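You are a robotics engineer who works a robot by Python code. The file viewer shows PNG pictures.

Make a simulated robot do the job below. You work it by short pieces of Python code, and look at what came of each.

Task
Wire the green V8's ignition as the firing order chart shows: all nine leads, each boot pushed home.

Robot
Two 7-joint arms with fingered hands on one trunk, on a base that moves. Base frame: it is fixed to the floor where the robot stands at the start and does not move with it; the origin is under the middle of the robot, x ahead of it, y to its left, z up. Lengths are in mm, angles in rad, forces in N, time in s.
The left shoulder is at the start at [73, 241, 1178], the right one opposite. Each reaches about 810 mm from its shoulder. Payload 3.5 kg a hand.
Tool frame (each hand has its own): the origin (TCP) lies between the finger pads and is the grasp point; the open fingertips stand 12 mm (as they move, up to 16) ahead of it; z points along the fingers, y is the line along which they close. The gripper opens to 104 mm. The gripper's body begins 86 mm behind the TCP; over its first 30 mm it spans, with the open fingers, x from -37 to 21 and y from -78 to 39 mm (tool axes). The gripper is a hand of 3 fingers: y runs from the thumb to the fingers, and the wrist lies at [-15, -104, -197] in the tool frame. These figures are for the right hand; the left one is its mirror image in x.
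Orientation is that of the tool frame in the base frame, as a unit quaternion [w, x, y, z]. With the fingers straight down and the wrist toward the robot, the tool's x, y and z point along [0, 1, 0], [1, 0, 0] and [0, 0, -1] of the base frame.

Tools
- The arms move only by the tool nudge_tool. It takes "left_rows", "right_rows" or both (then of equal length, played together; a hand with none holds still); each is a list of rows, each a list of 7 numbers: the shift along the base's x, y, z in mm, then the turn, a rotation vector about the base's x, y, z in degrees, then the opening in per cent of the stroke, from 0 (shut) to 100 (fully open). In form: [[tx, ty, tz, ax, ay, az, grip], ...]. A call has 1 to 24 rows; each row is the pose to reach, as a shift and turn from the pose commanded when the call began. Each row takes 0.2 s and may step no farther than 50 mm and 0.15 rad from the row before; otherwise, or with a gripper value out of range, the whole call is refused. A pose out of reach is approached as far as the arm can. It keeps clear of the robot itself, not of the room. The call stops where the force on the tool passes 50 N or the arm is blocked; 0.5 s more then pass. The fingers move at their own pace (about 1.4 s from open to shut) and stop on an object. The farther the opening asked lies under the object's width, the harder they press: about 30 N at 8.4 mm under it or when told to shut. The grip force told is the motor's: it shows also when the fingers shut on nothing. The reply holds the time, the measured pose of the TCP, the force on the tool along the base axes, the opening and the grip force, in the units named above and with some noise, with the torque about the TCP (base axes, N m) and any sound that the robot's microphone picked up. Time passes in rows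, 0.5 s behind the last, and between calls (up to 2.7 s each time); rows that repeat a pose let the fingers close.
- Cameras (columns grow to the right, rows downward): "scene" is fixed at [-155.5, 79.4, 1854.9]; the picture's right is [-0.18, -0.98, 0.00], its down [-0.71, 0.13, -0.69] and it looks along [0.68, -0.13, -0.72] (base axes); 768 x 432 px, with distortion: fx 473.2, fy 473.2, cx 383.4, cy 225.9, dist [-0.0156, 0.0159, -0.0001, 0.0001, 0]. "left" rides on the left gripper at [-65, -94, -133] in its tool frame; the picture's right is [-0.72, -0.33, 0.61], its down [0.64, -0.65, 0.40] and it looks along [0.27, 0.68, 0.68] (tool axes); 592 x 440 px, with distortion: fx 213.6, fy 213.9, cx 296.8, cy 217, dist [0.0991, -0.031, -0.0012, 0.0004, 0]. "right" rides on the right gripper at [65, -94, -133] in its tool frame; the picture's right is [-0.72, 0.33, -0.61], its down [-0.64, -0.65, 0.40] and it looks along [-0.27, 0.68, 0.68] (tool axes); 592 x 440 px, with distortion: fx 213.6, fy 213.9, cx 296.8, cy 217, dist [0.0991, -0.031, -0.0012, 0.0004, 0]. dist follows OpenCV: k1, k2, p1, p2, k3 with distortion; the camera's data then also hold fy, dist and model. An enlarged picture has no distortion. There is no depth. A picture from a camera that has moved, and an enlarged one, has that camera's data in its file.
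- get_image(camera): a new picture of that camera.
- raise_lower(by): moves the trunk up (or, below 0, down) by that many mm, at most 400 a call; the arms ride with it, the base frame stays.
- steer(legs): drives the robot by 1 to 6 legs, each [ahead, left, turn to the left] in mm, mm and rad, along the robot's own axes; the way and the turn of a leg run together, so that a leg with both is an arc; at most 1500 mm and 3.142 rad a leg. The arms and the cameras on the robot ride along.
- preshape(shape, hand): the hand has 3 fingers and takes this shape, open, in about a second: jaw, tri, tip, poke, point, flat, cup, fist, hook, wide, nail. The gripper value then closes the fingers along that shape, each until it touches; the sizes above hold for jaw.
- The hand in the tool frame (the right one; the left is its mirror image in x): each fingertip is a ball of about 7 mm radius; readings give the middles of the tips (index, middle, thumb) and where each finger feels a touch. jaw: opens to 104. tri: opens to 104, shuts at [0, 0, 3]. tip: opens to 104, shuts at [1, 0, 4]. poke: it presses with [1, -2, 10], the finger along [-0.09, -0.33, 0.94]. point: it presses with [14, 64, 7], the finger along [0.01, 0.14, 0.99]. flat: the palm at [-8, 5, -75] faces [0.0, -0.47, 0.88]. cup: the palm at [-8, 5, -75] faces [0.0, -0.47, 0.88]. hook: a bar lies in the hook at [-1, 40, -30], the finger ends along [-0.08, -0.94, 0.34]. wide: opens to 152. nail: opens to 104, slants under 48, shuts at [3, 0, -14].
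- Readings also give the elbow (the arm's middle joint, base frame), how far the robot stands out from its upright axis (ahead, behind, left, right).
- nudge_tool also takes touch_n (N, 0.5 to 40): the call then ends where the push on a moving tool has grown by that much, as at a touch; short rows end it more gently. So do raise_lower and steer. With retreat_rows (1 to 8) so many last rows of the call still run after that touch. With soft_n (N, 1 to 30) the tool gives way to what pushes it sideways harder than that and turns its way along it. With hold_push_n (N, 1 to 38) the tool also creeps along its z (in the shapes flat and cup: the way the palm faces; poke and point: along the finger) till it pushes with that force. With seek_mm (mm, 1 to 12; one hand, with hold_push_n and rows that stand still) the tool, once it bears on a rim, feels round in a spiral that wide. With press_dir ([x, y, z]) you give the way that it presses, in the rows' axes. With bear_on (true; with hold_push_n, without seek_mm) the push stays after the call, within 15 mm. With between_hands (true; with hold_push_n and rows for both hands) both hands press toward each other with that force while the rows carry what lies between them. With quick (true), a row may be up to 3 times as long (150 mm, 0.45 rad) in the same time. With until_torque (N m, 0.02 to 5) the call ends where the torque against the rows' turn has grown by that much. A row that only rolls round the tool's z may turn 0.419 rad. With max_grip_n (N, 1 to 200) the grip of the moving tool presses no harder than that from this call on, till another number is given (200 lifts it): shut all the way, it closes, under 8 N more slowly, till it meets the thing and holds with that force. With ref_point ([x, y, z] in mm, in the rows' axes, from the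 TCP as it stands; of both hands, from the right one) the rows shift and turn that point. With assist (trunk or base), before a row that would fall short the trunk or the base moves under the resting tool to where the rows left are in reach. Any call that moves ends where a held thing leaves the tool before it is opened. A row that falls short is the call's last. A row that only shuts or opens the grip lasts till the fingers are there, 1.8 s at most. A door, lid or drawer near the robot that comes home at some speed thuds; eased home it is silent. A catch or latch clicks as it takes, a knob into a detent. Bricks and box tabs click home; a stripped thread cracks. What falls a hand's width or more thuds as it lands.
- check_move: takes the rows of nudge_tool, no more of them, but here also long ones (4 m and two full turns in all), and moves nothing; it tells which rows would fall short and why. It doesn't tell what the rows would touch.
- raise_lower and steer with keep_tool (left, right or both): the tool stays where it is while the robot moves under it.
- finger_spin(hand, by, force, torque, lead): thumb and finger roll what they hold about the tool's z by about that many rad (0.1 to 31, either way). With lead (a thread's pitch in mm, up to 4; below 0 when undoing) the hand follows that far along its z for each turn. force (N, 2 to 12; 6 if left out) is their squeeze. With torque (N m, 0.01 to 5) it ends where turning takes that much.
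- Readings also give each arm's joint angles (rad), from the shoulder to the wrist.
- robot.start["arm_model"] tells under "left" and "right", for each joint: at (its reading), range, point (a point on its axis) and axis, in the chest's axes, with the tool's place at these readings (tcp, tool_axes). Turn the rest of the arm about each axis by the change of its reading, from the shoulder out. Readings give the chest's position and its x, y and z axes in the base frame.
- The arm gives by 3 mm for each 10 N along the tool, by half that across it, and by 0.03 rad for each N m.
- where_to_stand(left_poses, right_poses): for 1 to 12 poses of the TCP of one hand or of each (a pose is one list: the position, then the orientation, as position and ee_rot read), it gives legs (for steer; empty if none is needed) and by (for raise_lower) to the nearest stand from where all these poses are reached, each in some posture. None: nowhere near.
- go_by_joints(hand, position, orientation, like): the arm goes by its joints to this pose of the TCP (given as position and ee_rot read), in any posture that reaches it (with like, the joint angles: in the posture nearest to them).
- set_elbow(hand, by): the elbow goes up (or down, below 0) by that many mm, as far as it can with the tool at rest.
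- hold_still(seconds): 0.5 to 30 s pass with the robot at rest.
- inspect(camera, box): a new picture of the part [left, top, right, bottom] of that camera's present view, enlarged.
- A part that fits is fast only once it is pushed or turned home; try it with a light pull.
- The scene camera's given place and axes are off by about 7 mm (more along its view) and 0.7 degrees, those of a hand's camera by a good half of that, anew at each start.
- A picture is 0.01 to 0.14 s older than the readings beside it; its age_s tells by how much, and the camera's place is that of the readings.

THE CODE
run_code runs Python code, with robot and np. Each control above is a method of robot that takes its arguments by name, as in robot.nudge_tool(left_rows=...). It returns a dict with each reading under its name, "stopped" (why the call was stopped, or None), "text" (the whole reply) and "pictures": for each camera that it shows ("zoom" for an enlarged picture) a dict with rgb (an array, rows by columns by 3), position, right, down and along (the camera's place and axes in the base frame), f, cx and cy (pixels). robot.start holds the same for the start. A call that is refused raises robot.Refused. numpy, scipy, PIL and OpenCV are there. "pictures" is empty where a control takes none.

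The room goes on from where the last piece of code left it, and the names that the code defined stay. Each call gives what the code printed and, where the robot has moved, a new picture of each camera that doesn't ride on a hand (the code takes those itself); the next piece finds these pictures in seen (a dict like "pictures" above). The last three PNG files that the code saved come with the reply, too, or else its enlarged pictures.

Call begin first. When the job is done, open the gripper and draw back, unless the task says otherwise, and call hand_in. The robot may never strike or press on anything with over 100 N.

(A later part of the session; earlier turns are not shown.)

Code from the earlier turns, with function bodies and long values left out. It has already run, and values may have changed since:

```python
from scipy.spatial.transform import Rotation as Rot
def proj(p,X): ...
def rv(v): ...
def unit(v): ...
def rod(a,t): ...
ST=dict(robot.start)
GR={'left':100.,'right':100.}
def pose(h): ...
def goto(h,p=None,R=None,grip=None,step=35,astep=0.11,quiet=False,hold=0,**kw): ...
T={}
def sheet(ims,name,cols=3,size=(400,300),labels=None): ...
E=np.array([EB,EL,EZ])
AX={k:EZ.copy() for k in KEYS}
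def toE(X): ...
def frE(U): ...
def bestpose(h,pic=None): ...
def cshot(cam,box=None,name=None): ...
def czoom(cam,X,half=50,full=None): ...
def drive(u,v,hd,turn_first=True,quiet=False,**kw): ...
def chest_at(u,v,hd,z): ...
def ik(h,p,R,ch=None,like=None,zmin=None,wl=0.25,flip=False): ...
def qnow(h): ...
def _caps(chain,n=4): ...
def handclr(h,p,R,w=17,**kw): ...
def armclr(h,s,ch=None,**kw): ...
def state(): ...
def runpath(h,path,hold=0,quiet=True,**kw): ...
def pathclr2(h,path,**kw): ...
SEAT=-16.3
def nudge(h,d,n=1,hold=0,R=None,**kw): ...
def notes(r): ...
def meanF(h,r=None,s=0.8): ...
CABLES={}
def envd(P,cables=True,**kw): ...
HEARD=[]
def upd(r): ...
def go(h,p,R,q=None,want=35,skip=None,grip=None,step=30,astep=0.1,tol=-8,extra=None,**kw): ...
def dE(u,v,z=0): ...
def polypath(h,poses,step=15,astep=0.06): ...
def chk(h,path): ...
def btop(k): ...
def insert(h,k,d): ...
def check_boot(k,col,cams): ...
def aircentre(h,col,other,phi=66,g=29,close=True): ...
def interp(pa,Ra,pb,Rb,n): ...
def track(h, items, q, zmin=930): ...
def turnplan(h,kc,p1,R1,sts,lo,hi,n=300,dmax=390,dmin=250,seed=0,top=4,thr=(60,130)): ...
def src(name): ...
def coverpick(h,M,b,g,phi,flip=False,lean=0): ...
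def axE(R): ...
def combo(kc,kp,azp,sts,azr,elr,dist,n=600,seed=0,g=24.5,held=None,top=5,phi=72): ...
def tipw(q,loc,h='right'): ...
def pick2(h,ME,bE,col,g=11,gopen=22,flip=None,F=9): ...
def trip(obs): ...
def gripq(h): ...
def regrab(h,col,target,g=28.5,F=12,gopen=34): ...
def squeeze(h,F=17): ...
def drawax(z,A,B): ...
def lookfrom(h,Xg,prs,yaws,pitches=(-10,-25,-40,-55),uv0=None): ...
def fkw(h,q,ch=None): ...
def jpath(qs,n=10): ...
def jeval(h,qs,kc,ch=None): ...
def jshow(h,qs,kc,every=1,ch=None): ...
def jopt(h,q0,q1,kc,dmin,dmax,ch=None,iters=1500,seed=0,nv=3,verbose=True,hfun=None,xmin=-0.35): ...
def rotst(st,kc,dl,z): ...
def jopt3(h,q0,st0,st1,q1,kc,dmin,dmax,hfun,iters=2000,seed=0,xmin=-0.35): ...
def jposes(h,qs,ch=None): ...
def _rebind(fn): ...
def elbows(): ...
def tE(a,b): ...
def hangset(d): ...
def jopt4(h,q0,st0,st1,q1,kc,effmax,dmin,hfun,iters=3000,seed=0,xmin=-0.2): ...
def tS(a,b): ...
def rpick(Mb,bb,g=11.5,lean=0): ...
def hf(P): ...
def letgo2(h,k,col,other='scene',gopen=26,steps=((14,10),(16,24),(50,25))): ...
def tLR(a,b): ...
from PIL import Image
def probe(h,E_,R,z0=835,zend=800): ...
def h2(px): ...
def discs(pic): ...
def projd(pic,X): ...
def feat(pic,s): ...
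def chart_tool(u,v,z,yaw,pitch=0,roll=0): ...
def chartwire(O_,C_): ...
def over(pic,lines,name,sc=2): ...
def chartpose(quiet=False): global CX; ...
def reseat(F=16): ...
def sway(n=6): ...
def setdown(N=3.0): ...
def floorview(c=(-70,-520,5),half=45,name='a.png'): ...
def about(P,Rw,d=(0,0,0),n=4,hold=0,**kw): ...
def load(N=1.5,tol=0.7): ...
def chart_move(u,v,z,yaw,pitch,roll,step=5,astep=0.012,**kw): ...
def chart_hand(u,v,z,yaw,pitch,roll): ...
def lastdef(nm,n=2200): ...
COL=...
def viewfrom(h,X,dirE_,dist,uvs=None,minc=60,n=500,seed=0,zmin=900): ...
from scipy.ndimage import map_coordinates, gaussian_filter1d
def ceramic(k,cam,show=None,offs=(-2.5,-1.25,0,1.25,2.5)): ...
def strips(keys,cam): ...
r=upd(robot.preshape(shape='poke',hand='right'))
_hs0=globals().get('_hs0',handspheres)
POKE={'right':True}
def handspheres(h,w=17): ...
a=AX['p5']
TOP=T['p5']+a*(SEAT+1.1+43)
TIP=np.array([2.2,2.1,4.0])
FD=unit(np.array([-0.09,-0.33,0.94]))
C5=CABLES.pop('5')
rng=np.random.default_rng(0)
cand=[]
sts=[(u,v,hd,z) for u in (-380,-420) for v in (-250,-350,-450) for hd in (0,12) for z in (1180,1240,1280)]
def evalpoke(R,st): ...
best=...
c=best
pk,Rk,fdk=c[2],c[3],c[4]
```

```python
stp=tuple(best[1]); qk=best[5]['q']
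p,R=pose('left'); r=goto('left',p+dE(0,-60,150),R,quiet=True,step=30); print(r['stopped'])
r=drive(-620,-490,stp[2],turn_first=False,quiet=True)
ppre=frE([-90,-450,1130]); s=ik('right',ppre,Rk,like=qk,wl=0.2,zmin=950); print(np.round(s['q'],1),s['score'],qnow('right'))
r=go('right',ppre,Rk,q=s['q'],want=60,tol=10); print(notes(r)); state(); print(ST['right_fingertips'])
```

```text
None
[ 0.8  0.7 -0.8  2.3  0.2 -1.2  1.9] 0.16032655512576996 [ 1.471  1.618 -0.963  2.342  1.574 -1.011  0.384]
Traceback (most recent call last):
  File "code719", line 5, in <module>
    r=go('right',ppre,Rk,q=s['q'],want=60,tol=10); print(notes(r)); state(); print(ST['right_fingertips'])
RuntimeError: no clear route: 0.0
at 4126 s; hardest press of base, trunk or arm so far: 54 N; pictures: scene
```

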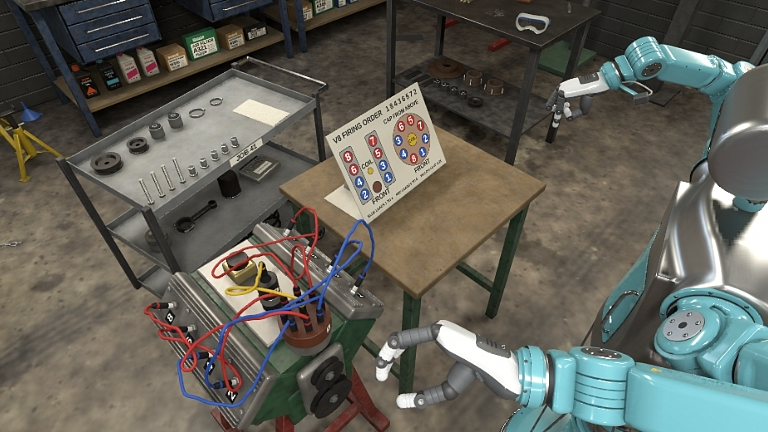

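```python
ppre=frE([-20,-450,1100]); s=ik('right',ppre,Rk,like=qk,wl=0.2,zmin=950); print(np.round(s['q'],1),s['score'],handclr('right',ppre,Rk))
r=go('right',ppre,Rk,q=s['q'],want=60,tol=-1); print(notes(r)); state(); print(ST['right_fingertips'])
zc=ST['chest position'][2]
for st in [(-620,-490,14,zc),(-520,-460,14,1230),stp]:
    print(np.round(st),[None if s is None else (round(float(s['score']),2),np.round(s['q'],1).tolist(),round(armclr('right',s,chest_at(*st)))) for s in [ik('right',frE(x),Rk,chest_at(*st),like=qk,wl=0.2,zmin=950) for x in ([-20,-450,1100],[130,-380,1020])]])
```

```text
[ 0.9  0.7 -0.9  2.   0.2 -0.9  1.9] 0.3133508630883596 (np.float64(215.54523200021833), np.float64(293.75043749094135))
['hardest press of base, trunk or arm so far: 54 N', 'stops so far: 2, the hardest at 52 N']
t 4129 stance [-619. -485.   14.] chest z 1275.0
  L E [-383.6  109.5 1324.8] F [-0.3, -1.2, 0.5] w 28.3 gf 0.3 q [ 0.73  2.56 -0.77  2.47 -0.06 -0.61  1.7 ]
  R E [ -19.5 -450.6 1101.9] F [-0.7, 0.5, 0.2] w 0.0 gf 0.1 q [ 0.92  0.75 -0.97  1.96  0.21 -0.88  2.02]
[[1.8, -1.0, 2.7], [-9.0, -3.8, -46.7], [5.4, -3.7, -41.7]]
[-620. -490.   14. 1275.] [(0.31, [0.9, 0.7, -0.9, 2.0, 0.2, -0.9, 2.0], 320), (0.32, [1.3, 0.3, -1.5, 0.9, 0.1, -0.3, 2.4], 238)]
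[-520 -460   14 1230] [(-0.09, [0.6, 0.7, -0.6, 2.5, 0.2, -1.3, 1.8], 218), (0.36, [1.1, 0.6, -1.2, 1.7, 0.1, -0.8, 2.2], 237)]
[-391. -428.   14. 1191.] [None, (0.07, [0.7, 0.7, -0.8, 2.3, 0.1, -1.2, 2.0], 136)]
at 4129 s; hardest press of base, trunk or arm so far: 54 N; pictures: scene
```

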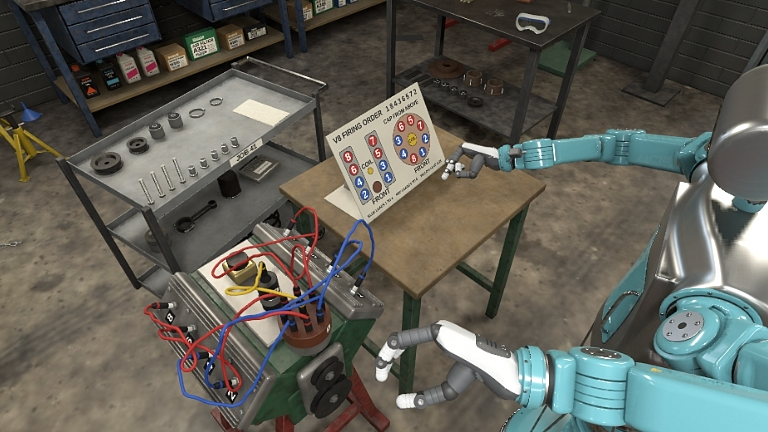

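```python
r=drive(-475,-440,stp[2],turn_first=False,quiet=True); print(r['stopped'])
r=upd(robot.raise_lower(by=stp[3]-ST['chest position'][2])); print(r['stopped']); state()
path=polypath('right',[(frE([170,-335,940]),Rk)],step=20); print(pathclr2('right',path),chk('right',path)[:30])
r=runpath('right',path); print(r['stopped'])
r=drive(*stp[:3],turn_first=False,quiet=True,keep_tool='right'); print(r['stopped']); state(); elbows(); print(ST['right_fingertips'])
a_=cshot('right'); z2=czoom('scene',frE([200,-280,900]),half=110)
sheet([Image.fromarray(a_['rgb']),Image.fromarray(z2['rgb'])],'a.png',cols=2,size=(888,600))
```

```text
None
None
t 4133 stance [-477. -443.   14.] chest z 1192.3
  L E [-241.8  154.3 1243.2] F [-0.1, 0.8, 0.1] w 28.3 gf 0.0 q [ 1.2   2.4  -0.88  2.5   0.37 -0.61  1.05]
  R E [ 121.8 -407.7 1016.7] F [-0.2, -0.4, -0.8] w 0.0 gf 0.1 q [ 0.56  0.38 -0.39  2.06  0.26 -1.06  1.4 ]
(np.float64(94.36380628121192), np.float64(526.1991867050095)) every row is in reach
right fi
None
None
t 4137 stance [-393. -431.   14.] chest z 1190.2
  L E [-158.9  168.6 1240.1] F [-0.2, -0.2, -0.3] w 28.3 gf 0.1 q [ 1.2   2.4  -0.88  2.51  0.37 -0.61  1.05]
  R E [ 166.7 -336.8  940.1] F [0.3, 0.1, 0.4] w 0.0 gf 0.1 q [ 0.4   0.24 -0.53  1.98 -0.06 -0.89  1.5 ]
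elbows [-605.   -7. 1306.] [-154. -677.  908.]
[[1.8, -1.0, 2.7], [-9.0, -3.8, -46.7], [5.4, -3.7, -41.7]]
at 4137 s; hardest press of base, trunk or arm so far: 54 N; pictures: scene, a.png
```

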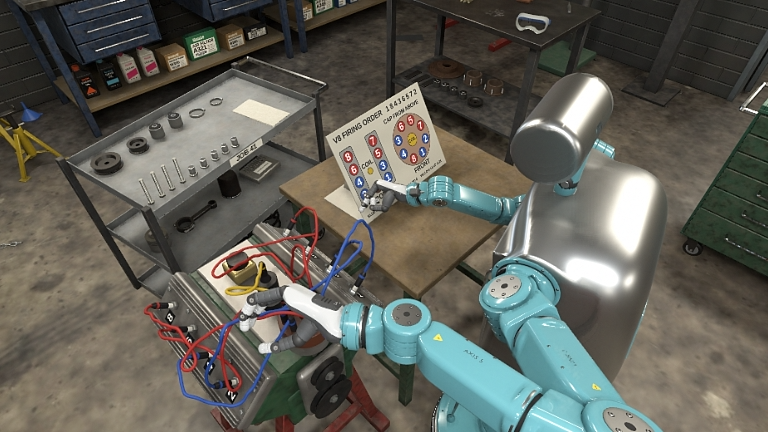

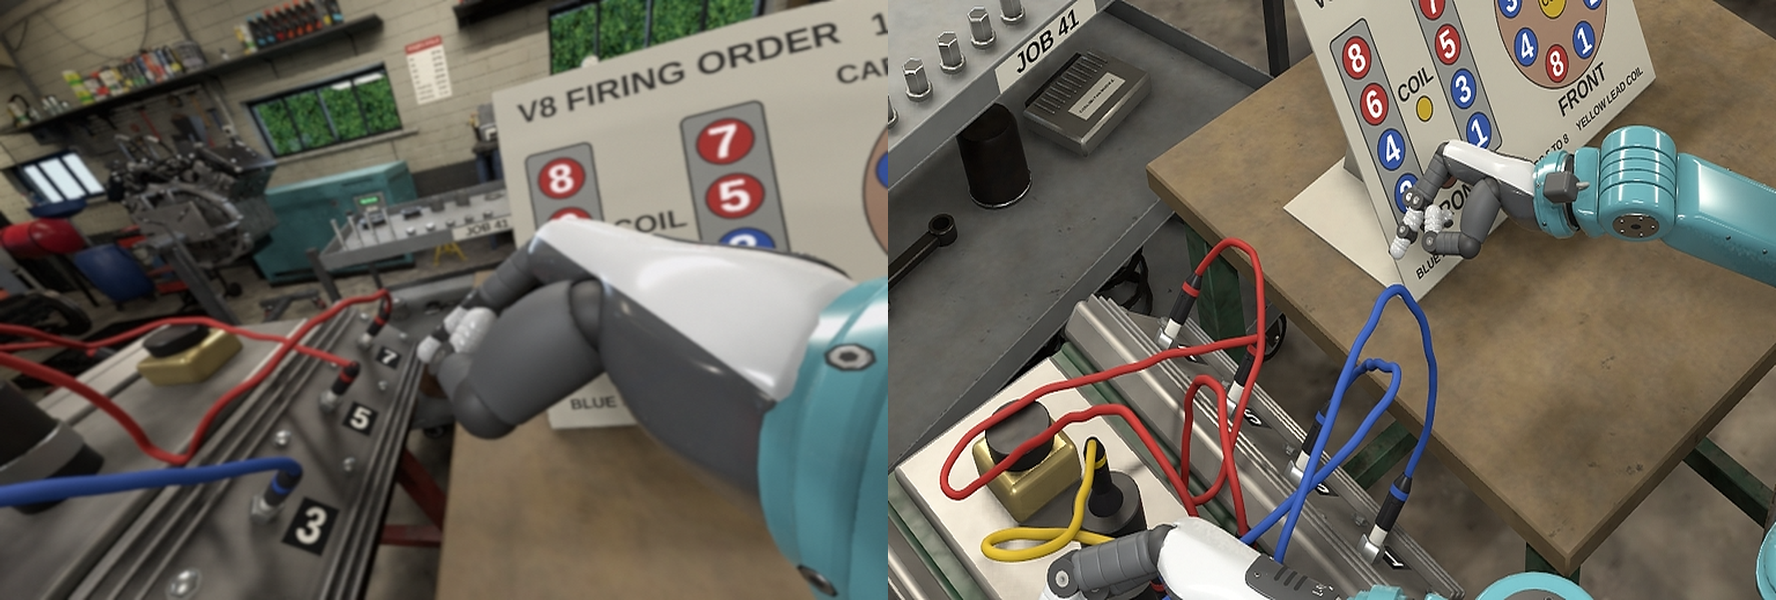

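```python
r=upd(robot.set_elbow(hand='right',by=110)); print(r['stopped']); elbows(); print(qnow('right'))
TIP=np.array(ST['right_fingertips'][0]); pk=TOP+a*7-Rk@TIP
path=polypath('right',[(pk-fdk*70+dE(-5,0,-4),Rk)],step=12); print(pathclr2('right',path),chk('right',path)[:22])
r=runpath('right',path,touch_n=4); print(r['stopped'],ST['right_touch']); elbows()
if not r['stopped'] and toE(np.array(ST['right_elbow']))[2]>940:
    path=polypath('right',[(pk-fdk*22,Rk)],step=10); print(pathclr2('right',path,skip='p5'))
    r=runpath('right',path,touch_n=3,hold=2); print(r['stopped'],ST['right_touch']); elbows()
state()
a_=cshot('right'); zr=czoom('right',TOP,45); z2=czoom('scene',TOP,half=30)
pt,Rt=bestpose('right'); tipw_=pt+Rt@np.array(ST['right_fingertips'][0])
def mark(z,pts,cols):
    I=Image.fromarray(z['rgb']).copy(); from PIL import ImageDraw; D=ImageDraw.Draw(I)
    for X_,c_ in zip(pts,cols):
        u,v=np.array(proj(z,X_)).ravel(); D.line([(u-6,v),(u+6,v)],fill=c_); D.line([(u,v-6),(u,v+6)],fill=c_)
    return I
sheet([Image.fromarray(a_['rgb'])]+[mark(z,[TOP,TOP+a*7,tipw_],[(0,255,0),(0,255,255),(255,0,255)]) for z in (zr,z2)],'a.png',cols=3,size=(640,460))
```

```text
None
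elbows [-605.   -7. 1306.] [ -38. -751. 1018.]
[ 0.96   0.651 -1.278  1.977 -0.169 -0.977  2.361]
(np.float64(34.195465302388534), np.float64(486.89852954675973)) every row is in reach

None None
elbows [-605.   -7. 1306.] [ -21. -688. 1014.]
(np.float64(26.89365598429019), np.float64(495.8852630886968))
None None
elbows [-605.   -7. 1306.] [ -28. -647. 1005.]
t 4146 stance [-393. -431.   14.] chest z 1192.1
  L E [-159.1  168.4 1242.5] F [-0.4, 0.1, 0.0] w 28.3 gf 0.1 q [ 1.2   2.4  -0.88  2.51  0.37 -0.61  1.05]
  R E [ 244.1 -252.9  882.8] F [-0.9, 1.3, 0.1] w 0.0 gf 0.1 q [ 1.02  0.3  -1.28  1.33 -0.23 -0.68  2.38]
at 4146 s; hardest press of base, trunk or arm so far: 54 N; pictures: scene, a.png
```

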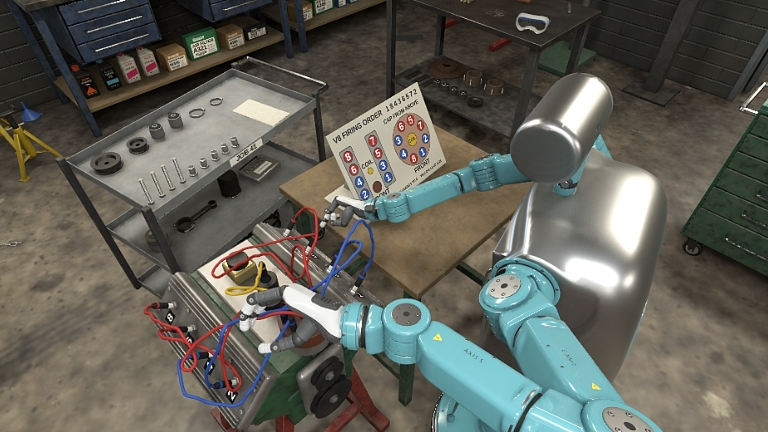

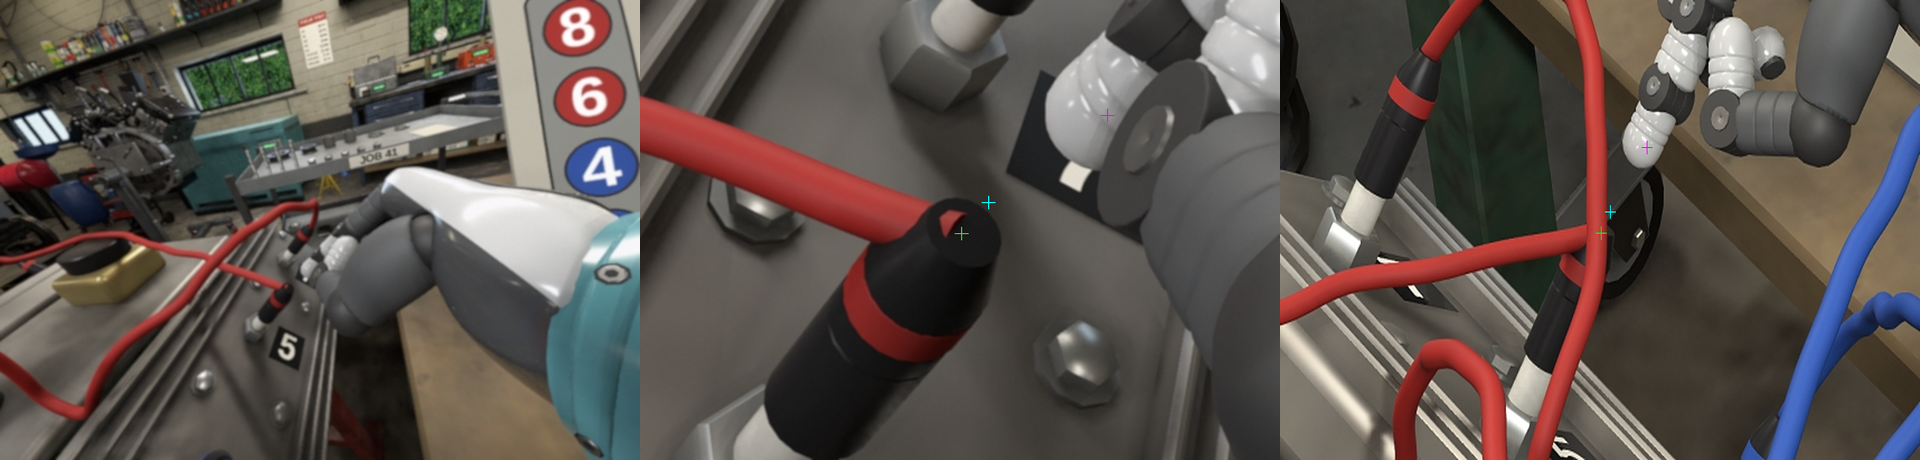

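```python
def tiperr():
    pt,Rt=bestpose('right'); tw=pt+Rt@np.array(ST['right_fingertips'][0]); e=tw-(TOP+a*7); return e@a, e-a*(e@a), tw
h_,e_,_=tiperr(); r=nudge('right',-e_-a*(h_-7),n=4,hold=4,touch_n=3); h_,e_,_=tiperr(); print(h_,e_)
r=nudge('right',-e_,n=1,hold=6); F0=meanF('right',r); h_,e_,_=tiperr(); print(h_,e_,F0)
r=nudge('right',-a*8.5,n=6,hold=3,touch_n=2.5); h_,e_,tw=tiperr(); print(r['stopped'],h_,e_,ST['right_touch'])
r=nudge('right',[0,0,0],n=1,hold=4); F=meanF('right',r)-F0; print('Fax',F@a,F-a*(F@a),ST['right_touch'])
zr=czoom('right',TOP,45); z2=czoom('scene',TOP,half=30); h_,e_,tw=tiperr()
sheet([mark(z,[TOP,TOP+a*7,tw],[(0,255,0),(0,255,255),(255,0,255)]) for z in (zr,z2)],'a.png',cols=2,size=(800,560))
```

```text
7.588347271681188 [ 0.81   0.504 -0.033]
7.032767709723544 [0.209 1.023 0.734] [ 0.    0.09 -0.13]
stopped in row 8 (right hand): the force on the tool changed by as much as was asked; the commanded pose now lies on the row's line, as far along as the tool got 1.8280701868818672 [ 0.539  0.066 -0.245] None
Fax 1.8712613507245366 [-1.157 -0.491  0.237] None
at 4152 s; hardest press of base, trunk or arm so far: 54 N; pictures: scene, a.png
```

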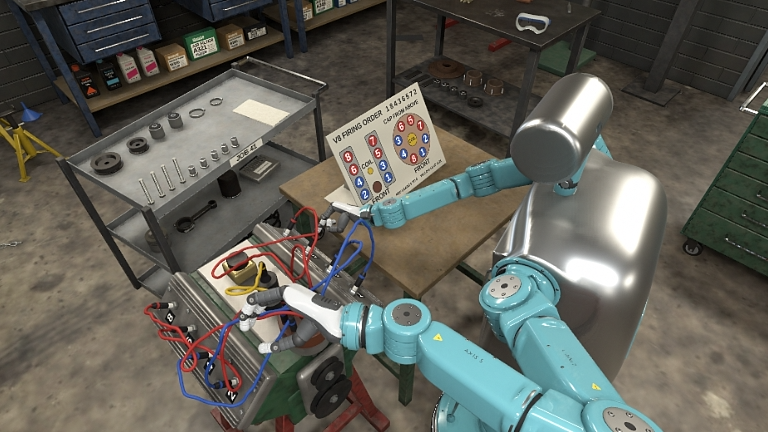

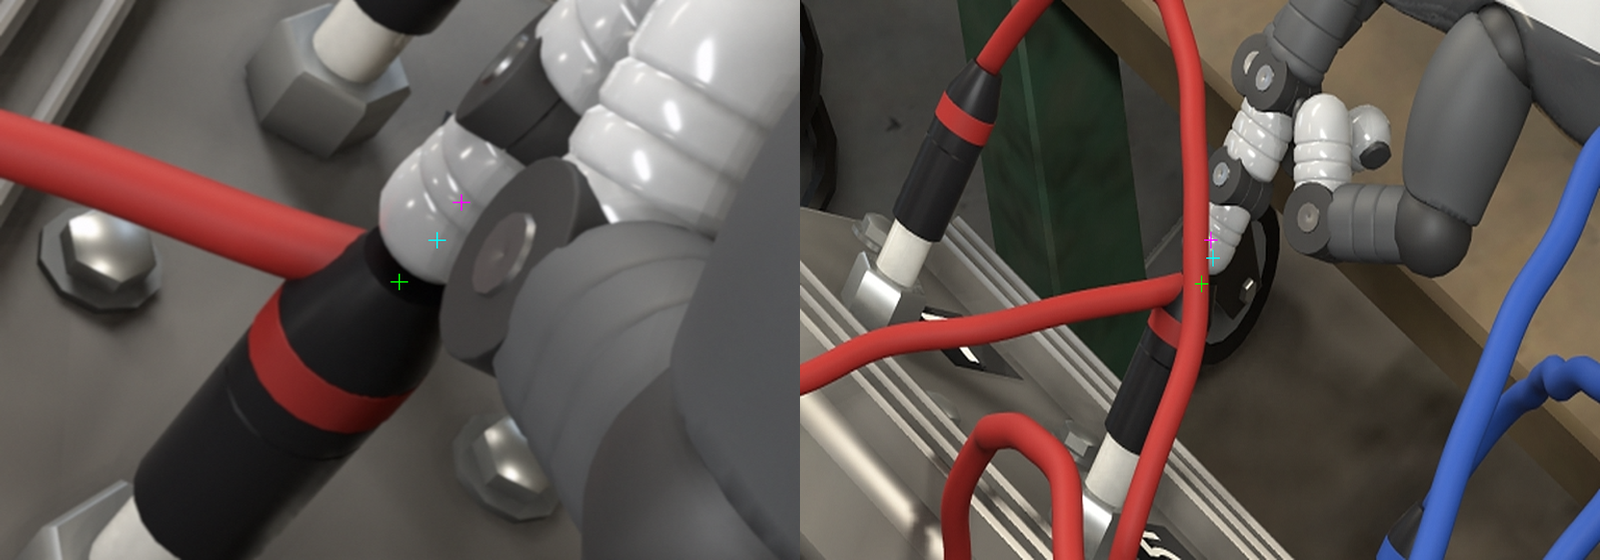

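```python
def bare(k_,cam='scene'):
    im,th=ceramic(k_,cam); prof=im[:,100:140].astype(float).min(axis=2).mean(axis=1); dp=np.gradient(gaussian_filter1d(prof,1.5))
    y0=np.argmax(dp[:220]); y1=y0+50+np.argmin(dp[y0+50:y0+170]); return round((y1-y0)*0.1+2.5*np.tan(np.radians(th)),2)
print('bare',bare('p5'),bare('p7'))
for i in range(7):
    Fl=F-a*(F@a)
    if F@a>11.5 or np.linalg.norm(Fl)>6: break
    r=nudge('right',-a*1.4+Fl*0.15,n=1,hold=4); F=meanF('right',r)-F0; h_,e_,tw=tiperr()
    print('h %.1f'%h_,e_.round(1),'Fax %.1f'%(F@a),(F-a*(F@a)).round(1),'bare',bare('p5'),ST['right_touch'],r['stopped'])
    if r['stopped'] or np.linalg.norm(e_)>4.5: break
zr=czoom('right',TOP,45); z2=czoom('scene',TOP,half=30)
sheet([Image.fromarray(z['rgb']) for z in (zr,z2)],'a.png',cols=2,size=(800,560)); print(HEARD[-2:])
```

```text
bare 14.76 13.63
h 1.1 [3.2 2.3 0.2] Fax 2.9 [-0.6 -0.2  0.2] bare 14.76 [[1.0, 0.7, 9.5], None, None] None
h -0.1 [ 0.9  0.4 -0.2] Fax 5.1 [ 0.6 -0.5 -0.7] bare 14.76 [[1.1, -2.1, 8.9], None, None] None
h -0.0 [0.5 1.1 0.6] Fax 6.4 [-0.1 -0.2 -0.1] bare 14.76 [[0.2, -1.0, 8.5], None, None] None
h -0.9 [1.9 1.9 0.6] Fax 9.8 [-0.3 -0.1  0.1] bare 14.76 [[1.6, -1.0, 7.6], None, None] None
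h -1.6 [1.7 1.6 0.4] Fax 10.7 [ 0.1 -0.1 -0.1] bare 14.76 [[0.9, 0.2, 7.4], None, None] None
h -1.4 [ 2.1  1.1 -0.2] Fax 11.0 [ 0.8  0.4 -0.1] bare 13.76 [[0.9, -1.0, 6.6], None, None] None
h -2.3 [ 0.5 -1.2 -1.3] Fax 11.9 [ 3.5  2.2 -0.1] bare 13.46 [[2.1, -5.4, 7.4], None, None] None
[(3922.9, 'snap'), (4065.0, 'snap')]
at 4161 s; hardest press of base, trunk or arm so far: 54 N; pictures: scene, a.png
```

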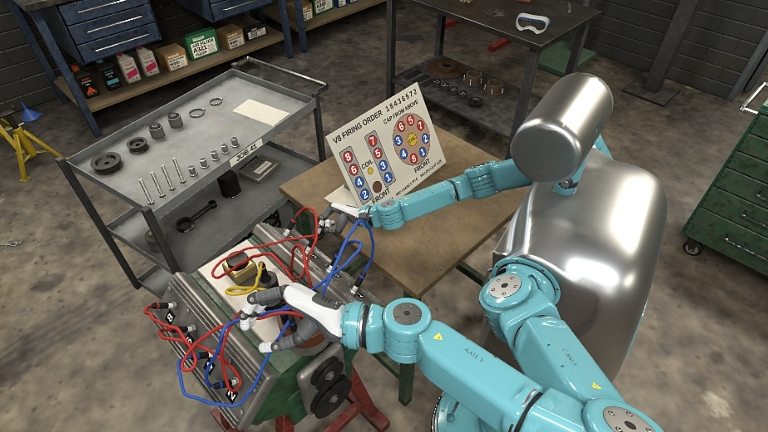

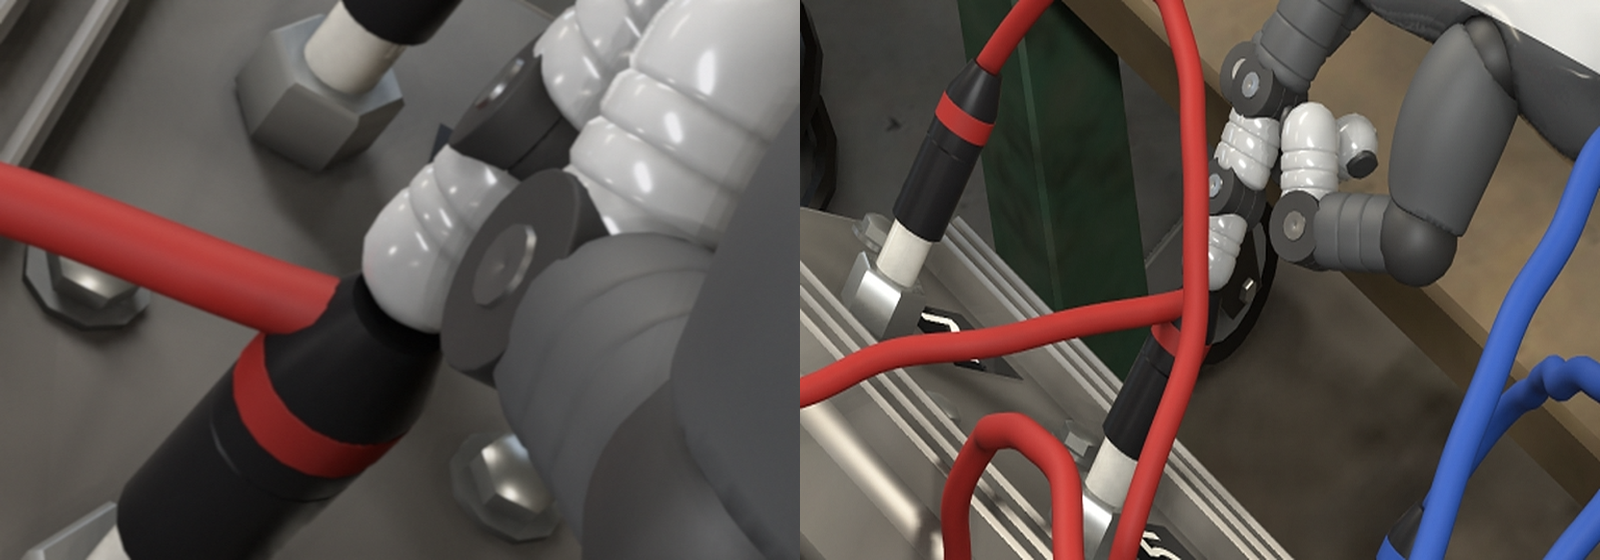

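```python
r=nudge('right',a*14,n=4,hold=2); print(r['stopped'],ST['right_touch'],'bare',[bare(x) for x in ('p3','p5','p7')])
path=polypath('right',[(pk-fdk*70+dE(-5,0,-4),Rk),(frE([170,-335,945]),Rk)],step=12); print(pathclr2('right',path))
r=runpath('right',path,touch_n=5); print(r['stopped']); elbows()
r=drive(-480,-445,stp[2],turn_first=False,quiet=True,keep_tool='right'); print(r['stopped'])
path=polypath('right',[(frE([110,-420,1040]),Rk)],step=20); print(pathclr2('right',path))
r=runpath('right',path); print(r['stopped']); elbows()
r=drive(-700,-480,stp[2],turn_first=False,quiet=True); print(r['stopped']); state()
print('bare',[bare(x) for x in ('p1','p3','p5','p7')],HEARD[-2:])
```

```text
None None bare [np.float64(13.69), np.float64(13.76), np.float64(13.63)]
(np.float64(-7.243424939394874), np.float64(483.94253145982054))
None
elbows [-605.   -7. 1306.] [ -41. -752. 1017.]
None
(np.float64(107.69719766209326), np.float64(526.9400241625806))
None
elbows [-694.  -20. 1307.] [-126. -830. 1094.]
None
t 4176 stance [-701. -481.   14.] chest z 1192.8
  L E [-463.1  116.6 1242.4] F [-0.5, 0.5, -0.3] w 28.3 gf 0.1 q [ 1.2   2.39 -0.88  2.51  0.37 -0.61  1.05]
  R E [-105.9 -460.3 1037.4] F [0.1, 0.9, -0.9] w 0.0 gf 0.2 q [ 1.15  0.91 -1.17  2.12  0.22 -0.93  2.22]
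bare [np.float64(13.72), np.float64(13.69), np.float64(13.76), np.float64(13.63)] [(3922.9, 'snap'), (4065.0, 'snap')]
at 4176 s; hardest press of base, trunk or arm so far: 54 N; pictures: scene, 5867_zoom.png, 5869_zoom.png, 5871_zoom.png
```

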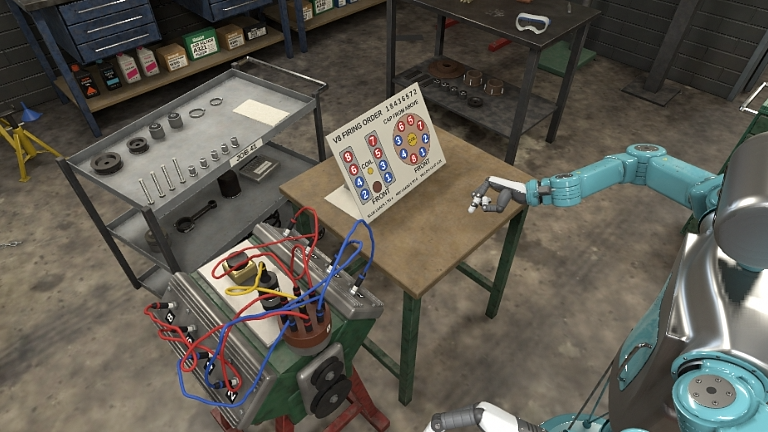

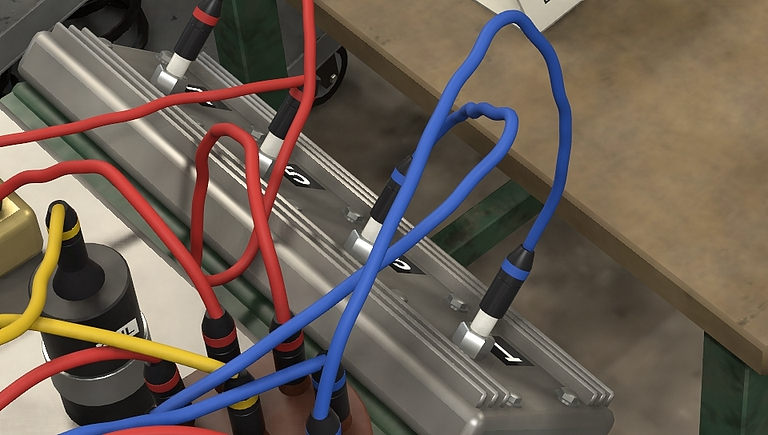

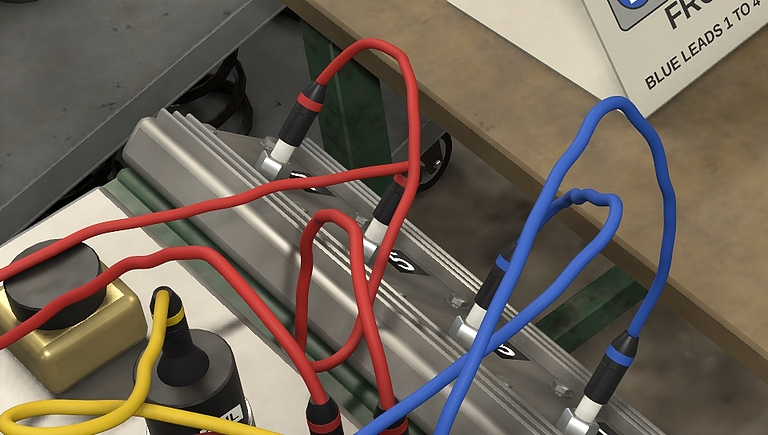

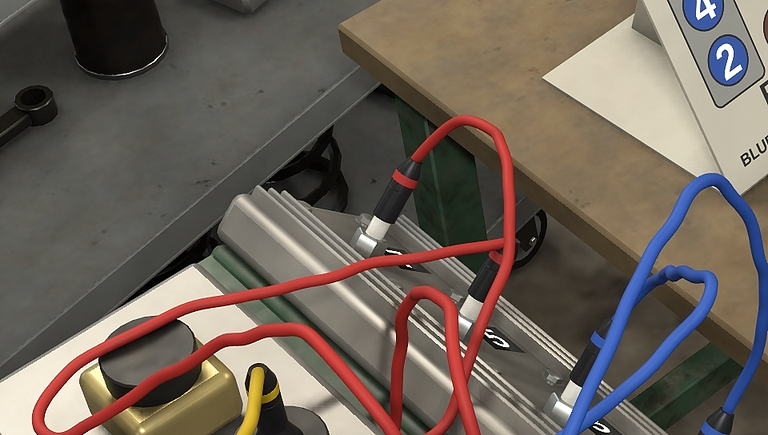

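```python
POKE['right']=False
r=upd(robot.preshape(shape='jaw',hand='right')); GR['right']=100
p,R=pose('right'); r=goto('right',p+dE(-60,-120,170),R,quiet=True,step=30); print(r['stopped'])
r=drive(-760,-100,0,turn_first=False,quiet=True); print(r['stopped']); state()
c7_=viewfrom('left',T['p4'],(1,-0.06,-0.42),620,minc=90,n=300)
if c7_:
    r=go('left',c7_[1],c7_[2],q=c7_[3]['q'],want=70,tol=-1); r=nudge('left',[0,0,0],hold=3); state()
    Image.fromarray(strips(['p2','p4','p6','p8'],'left')).save('a.png')
    z=czoom('left',T['p4']+[0,0,20],60); Image.fromarray(z['rgb']).save('b.png')
```

```text
None
None
t 4182 stance [-760. -106.    0.] chest z 1192.2
  L E [-386.3  418.6 1240.9] F [-1.1, -1.1, 0.6] w 28.3 gf 0.0 q [ 1.2   2.39 -0.89  2.51  0.37 -0.62  1.05]
  R E [-264.3 -329.9 1209.5] F [-0.6, 0.0, 0.4] w 95.7 gf 0.0 q [ 1.48  1.4  -0.92  2.38  1.   -0.95  1.95]
0.33 [-243.  253. 1089.] [ 1.   1.7 -1.1  2.2 -0.3 -0.2  1.4] 267 445 (400, 280)
0.32 [-243.  253. 1089.] [ 1.   1.7 -1.1  2.2 -0.2 -0.2  1.4] 267 445 (400, 280)
0.32 [-242.  250. 1090.] [ 1.   1.7 -1.   2.2 -0.2 -0.2  1.3] 266 445 (400, 280)
t 4188 stance [-760. -106.    0.] chest z 1192.2
  L E [-242.9  252.2 1090.5] F [0.5, 0.1, 0.3] w 28.3 gf 0.1 q [ 1.27  1.69 -1.28  2.24 -0.07 -0.26  1.18]
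  R E [-264.2 -330.5 1209.5] F [0.0, 0.3, -0.2] w 95.7 gf 0.0 q [ 1.48  1.4  -0.92  2.38  1.   -0.96  1.95]
p2 left view 21 mouth h -16.42 bare 16.98
p4 left view 18 mouth h -23.88 bare 9.12
p6 left view 16 mouth h -16.19 bare 16.81
p8 left view 14 mouth h -16.58 bare 16.32
at 4191 s; hardest press of base, trunk or arm so far: 54 N; pictures: scene, a.png, b.png
```

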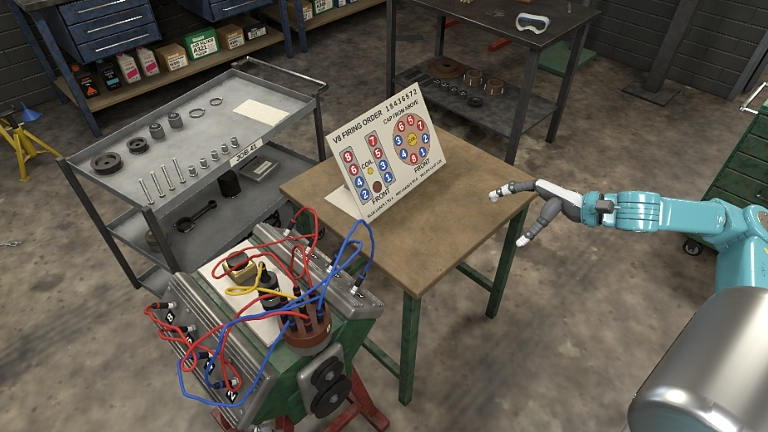

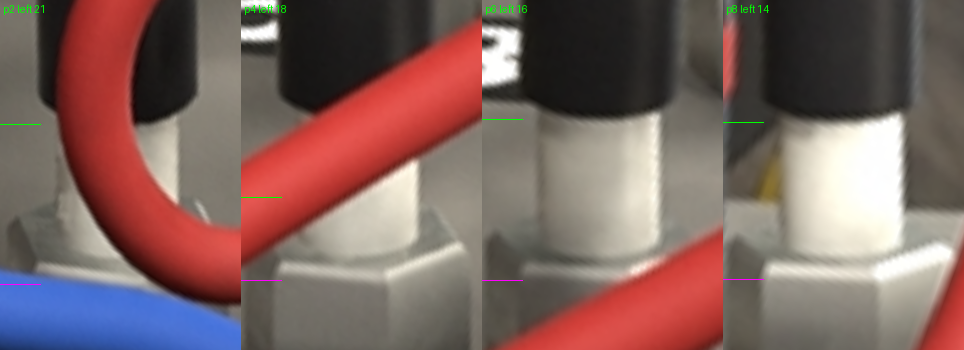

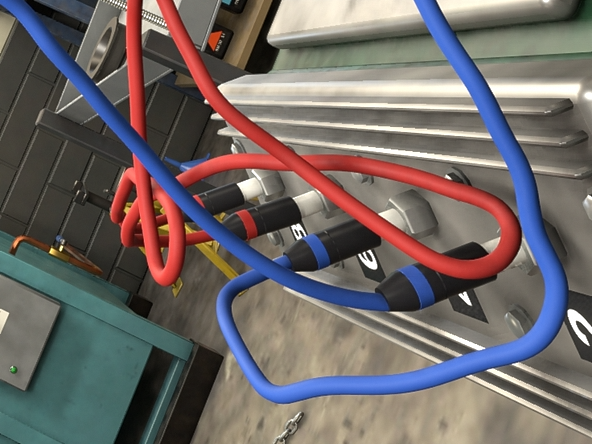

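```python
ims=[]
for k_ in ('c3','c4','c8','c1'):
    f=check_boot(k_,COL[k_],('left',)); ims.append(f['ims'][0])
p,R=pose('left'); r=goto('left',p+dE(-40,60,130),R,quiet=True,step=30)
r=drive(-620,330,-22,turn_first=False,quiet=True); print(r['stopped']); state(); elbows()
c8_=viewfrom('left',T['c6']+[0,0,-5],(0.08,-1,-0.33),520,minc=90,n=400)
sheet(ims,'a.png',cols=4,size=(480,380))
```

```text
c3 up 0.9 tilt [-0.   4.7  0.2] edges 33 45
  c4 up 0.7 tilt [ 1.1 -1.6  0. ] edges 48 50
  c8 up 0.9 tilt [ 1.6 -1.6  0. ] edges 52 52
  c1 up 0.6 tilt [-1.7  2.2  0.1] edges 52 60
None
t 4201 stance [-619.  322.  -21.] chest z 1193.4
  L E [ -23.2  539.4 1218.9] F [0.4, 0.9, -0.2] w 28.3 gf 0.0 q [ 0.81  2.13 -0.65  2.14  0.49  0.12  1.03]
  R E [-240.2  -65.9 1208.2] F [0.7, 0.3, -0.1] w 95.7 gf 0.0 q [ 1.48  1.4  -0.92  2.38  1.   -0.95  1.95]
elbows [-436.  800. 1317.] [-672. -225. 1190.]
0.31 [ -1. 393. 984.] [ 0.5  1.1 -0.3  1.8  1.5 -0.9  1.8] 118 303 (440, 300)
0.31 [ 12. 394. 983.] [ 0.5  1.1 -0.4  1.7  1.5 -0.8  1.7] 116 300 (440, 300)
0.3 [ 16. 394. 984.] [ 0.5  1.1 -0.4  1.7  1.6 -0.8  1.6] 116 299 (440, 300)
at 4201 s; hardest press of base, trunk or arm so far: 54 N; pictures: scene, a.png
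```

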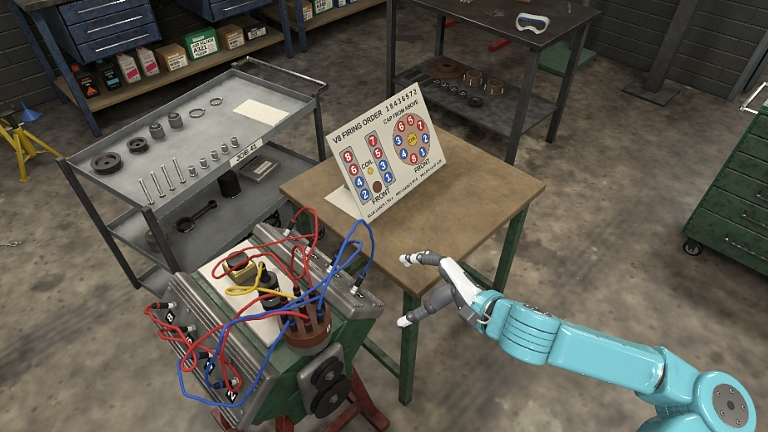

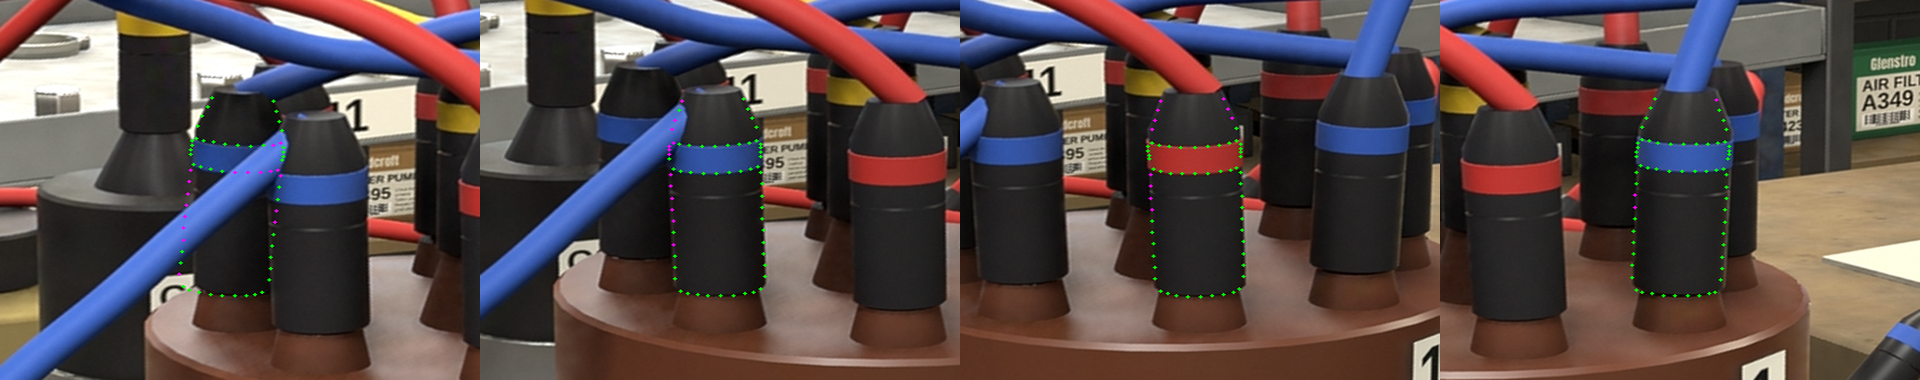

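```python
pv=c8_[1]+dE(0,60,25); s=ik('left',pv,c8_[2],like=c8_[3]['q'],wl=0.2,zmin=900)
r=go('left',pv,c8_[2],q=s['q'],want=80,tol=-1); r=nudge('left',[0,0,0],hold=3); state(); elbows()
ims=[]
for k_ in ('c6','c3','c4','coil'):
    f=check_boot(k_,COL[k_],('left',)); ims.append(f['ims'][0])
sheet(ims,'a.png',cols=4,size=(480,380))
z=czoom('left',frE([150,120,930]),170); Image.fromarray(z['rgb']).resize((1184,880),Image.LANCZOS).save('b.png')
```

```text
t 4210 stance [-619.  322.  -21.] chest z 1192.5
  L E [  -1.5  452.1 1009.7] F [-0.8, -0.1, -0.1] w 28.3 gf 0.0 q [ 0.37  1.26 -0.22  1.76  1.79 -0.87  1.66]
  R E [-239.2  -64.8 1208.4] F [0.3, 0.6, -0.1] w 95.7 gf 0.1 q [ 1.48  1.4  -0.92  2.38  1.   -0.95  1.95]
elbows [-315.  773. 1103.] [-676. -224. 1188.]
  c6 up 1.8 tilt [ 0.9 -6.9  0.4] edges 43 46
  c3 up 1.7 tilt [ 1.4 -0.7  0. ] edges 36 38
  c4 up 1.5 tilt [ 1.  -2.4  0.1] edges 47 50
  coil up 1.1 tilt [1.3 0.  0. ] edges 60 61
at 4214 s; hardest press of base, trunk or arm so far: 54 N; pictures: scene, a.png, b.png
```

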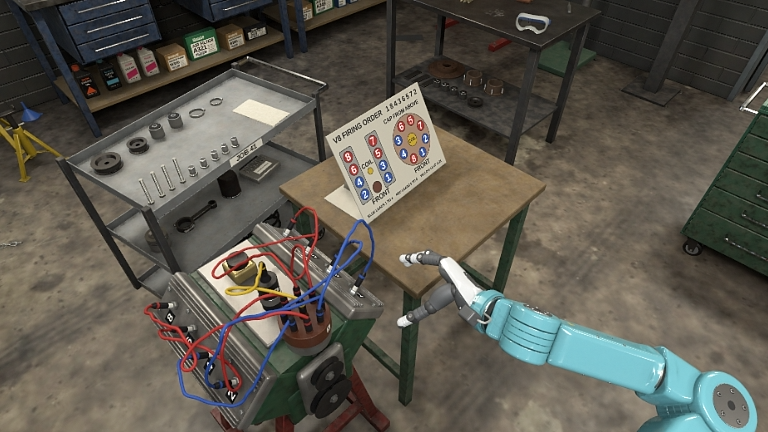

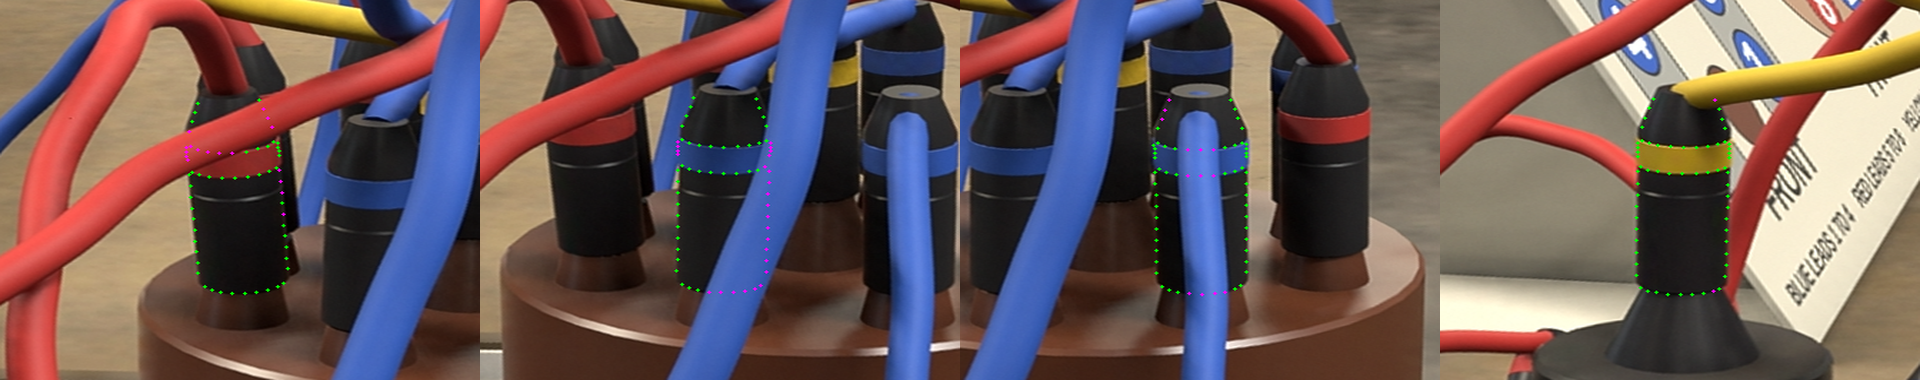

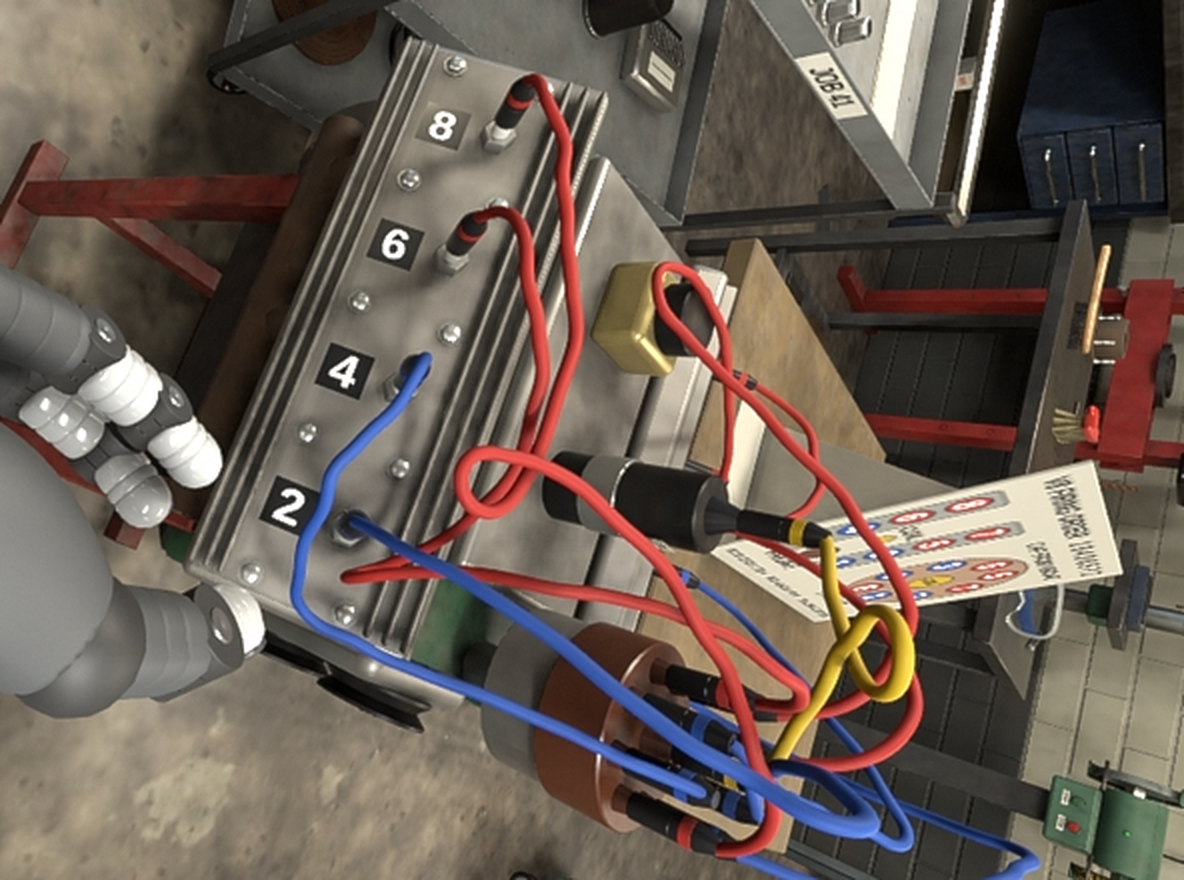

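```python
p,R=pose('left'); r=goto('left',p+dE(-60,120,190),R,quiet=True,step=30); print(r['stopped'])
r=drive(-1000,250,-15,turn_first=False,quiet=True); print(r['stopped'])
r=upd(robot.preshape(shape='jaw',hand='left')); GR['left']=100; GR['right']=100
r=upd(robot.nudge_tool(left_rows=[[0,0,0,0,0,0,100]]*3,right_rows=[[0,0,0,0,0,0,100]]*3))
r=upd(robot.hold_still(seconds=8)); state(); print(notes(r),HEARD[-2:])
print('bare',[bare(x) for x in ('p1','p3','p5','p7')])
for k_ in ('p2','p4','p6','p8','coil','c1','c8','c4','c3','c7','c2'): check_boot(k_,COL[k_],('scene',))
z=czoom('scene',frE([130,0,930]),half=135); z2=czoom('scene',frE([800,0,850]),half=150)
sheet([Image.fromarray(z['rgb']),Image.fromarray(z2['rgb'])],'a.png',cols=2,size=(960,540))
```

```text
None
None
t 4232 stance [-1004.   248.   -15.] chest z 1192.5
  L E [-474.7  557.5 1198.5] F [0.1, -0.3, 0.0] w 95.5 gf 0.0 q [-0.04  1.32  0.86  1.73  1.97 -1.53  1.74]
  R E [-581.5  -97.  1208.6] F [0.1, 0.5, -0.2] w 95.7 gf 0.1 q [ 1.48  1.4  -0.92  2.38  1.   -0.95  1.95]
['hardest press of base, trunk or arm so far: 54 N', 'stops so far: 2, the hardest at 52 N'] [(3922.9, 'snap'), (4065.0, 'snap')]
bare [np.float64(13.72), np.float64(13.69), np.float64(13.76), np.float64(13.63)]
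  p2 up 0.3 tilt [ 0.9 -0.1  0.5] edges 43 52
  p4 up 0.8 tilt [ 1.9  1.5 -0.1] edges 42 51
  p6 up 1.1 tilt [-0.2  2.  -1.7] edges 43 45
  p8 up 1.2 tilt [ 1.   1.6 -0.7] edges 59 61
  coil up 1.2 tilt [2.2 0.9 0. ] edges 29 39
  c1 up 0.5 tilt [-2.4  2.   0.1] edges 50 61
  c8 up 0.5 tilt [-0.5 -1.7  0. ] edges 46 56
  c4 up 0.5 tilt [-0.1 -1.   0. ] edges 44 55
  c3 up 0.5 tilt [2.9 0.9 0.1] edges 31 35
  c7 up 0.9 tilt [-1.   1.3  0. ] edges 36 44
  c2 up 0.4 tilt [1.2 1.  0. ] edges 34 38
at 4243 s; hardest press of base, trunk or arm so far: 54 N; pictures: scene, a.png
```

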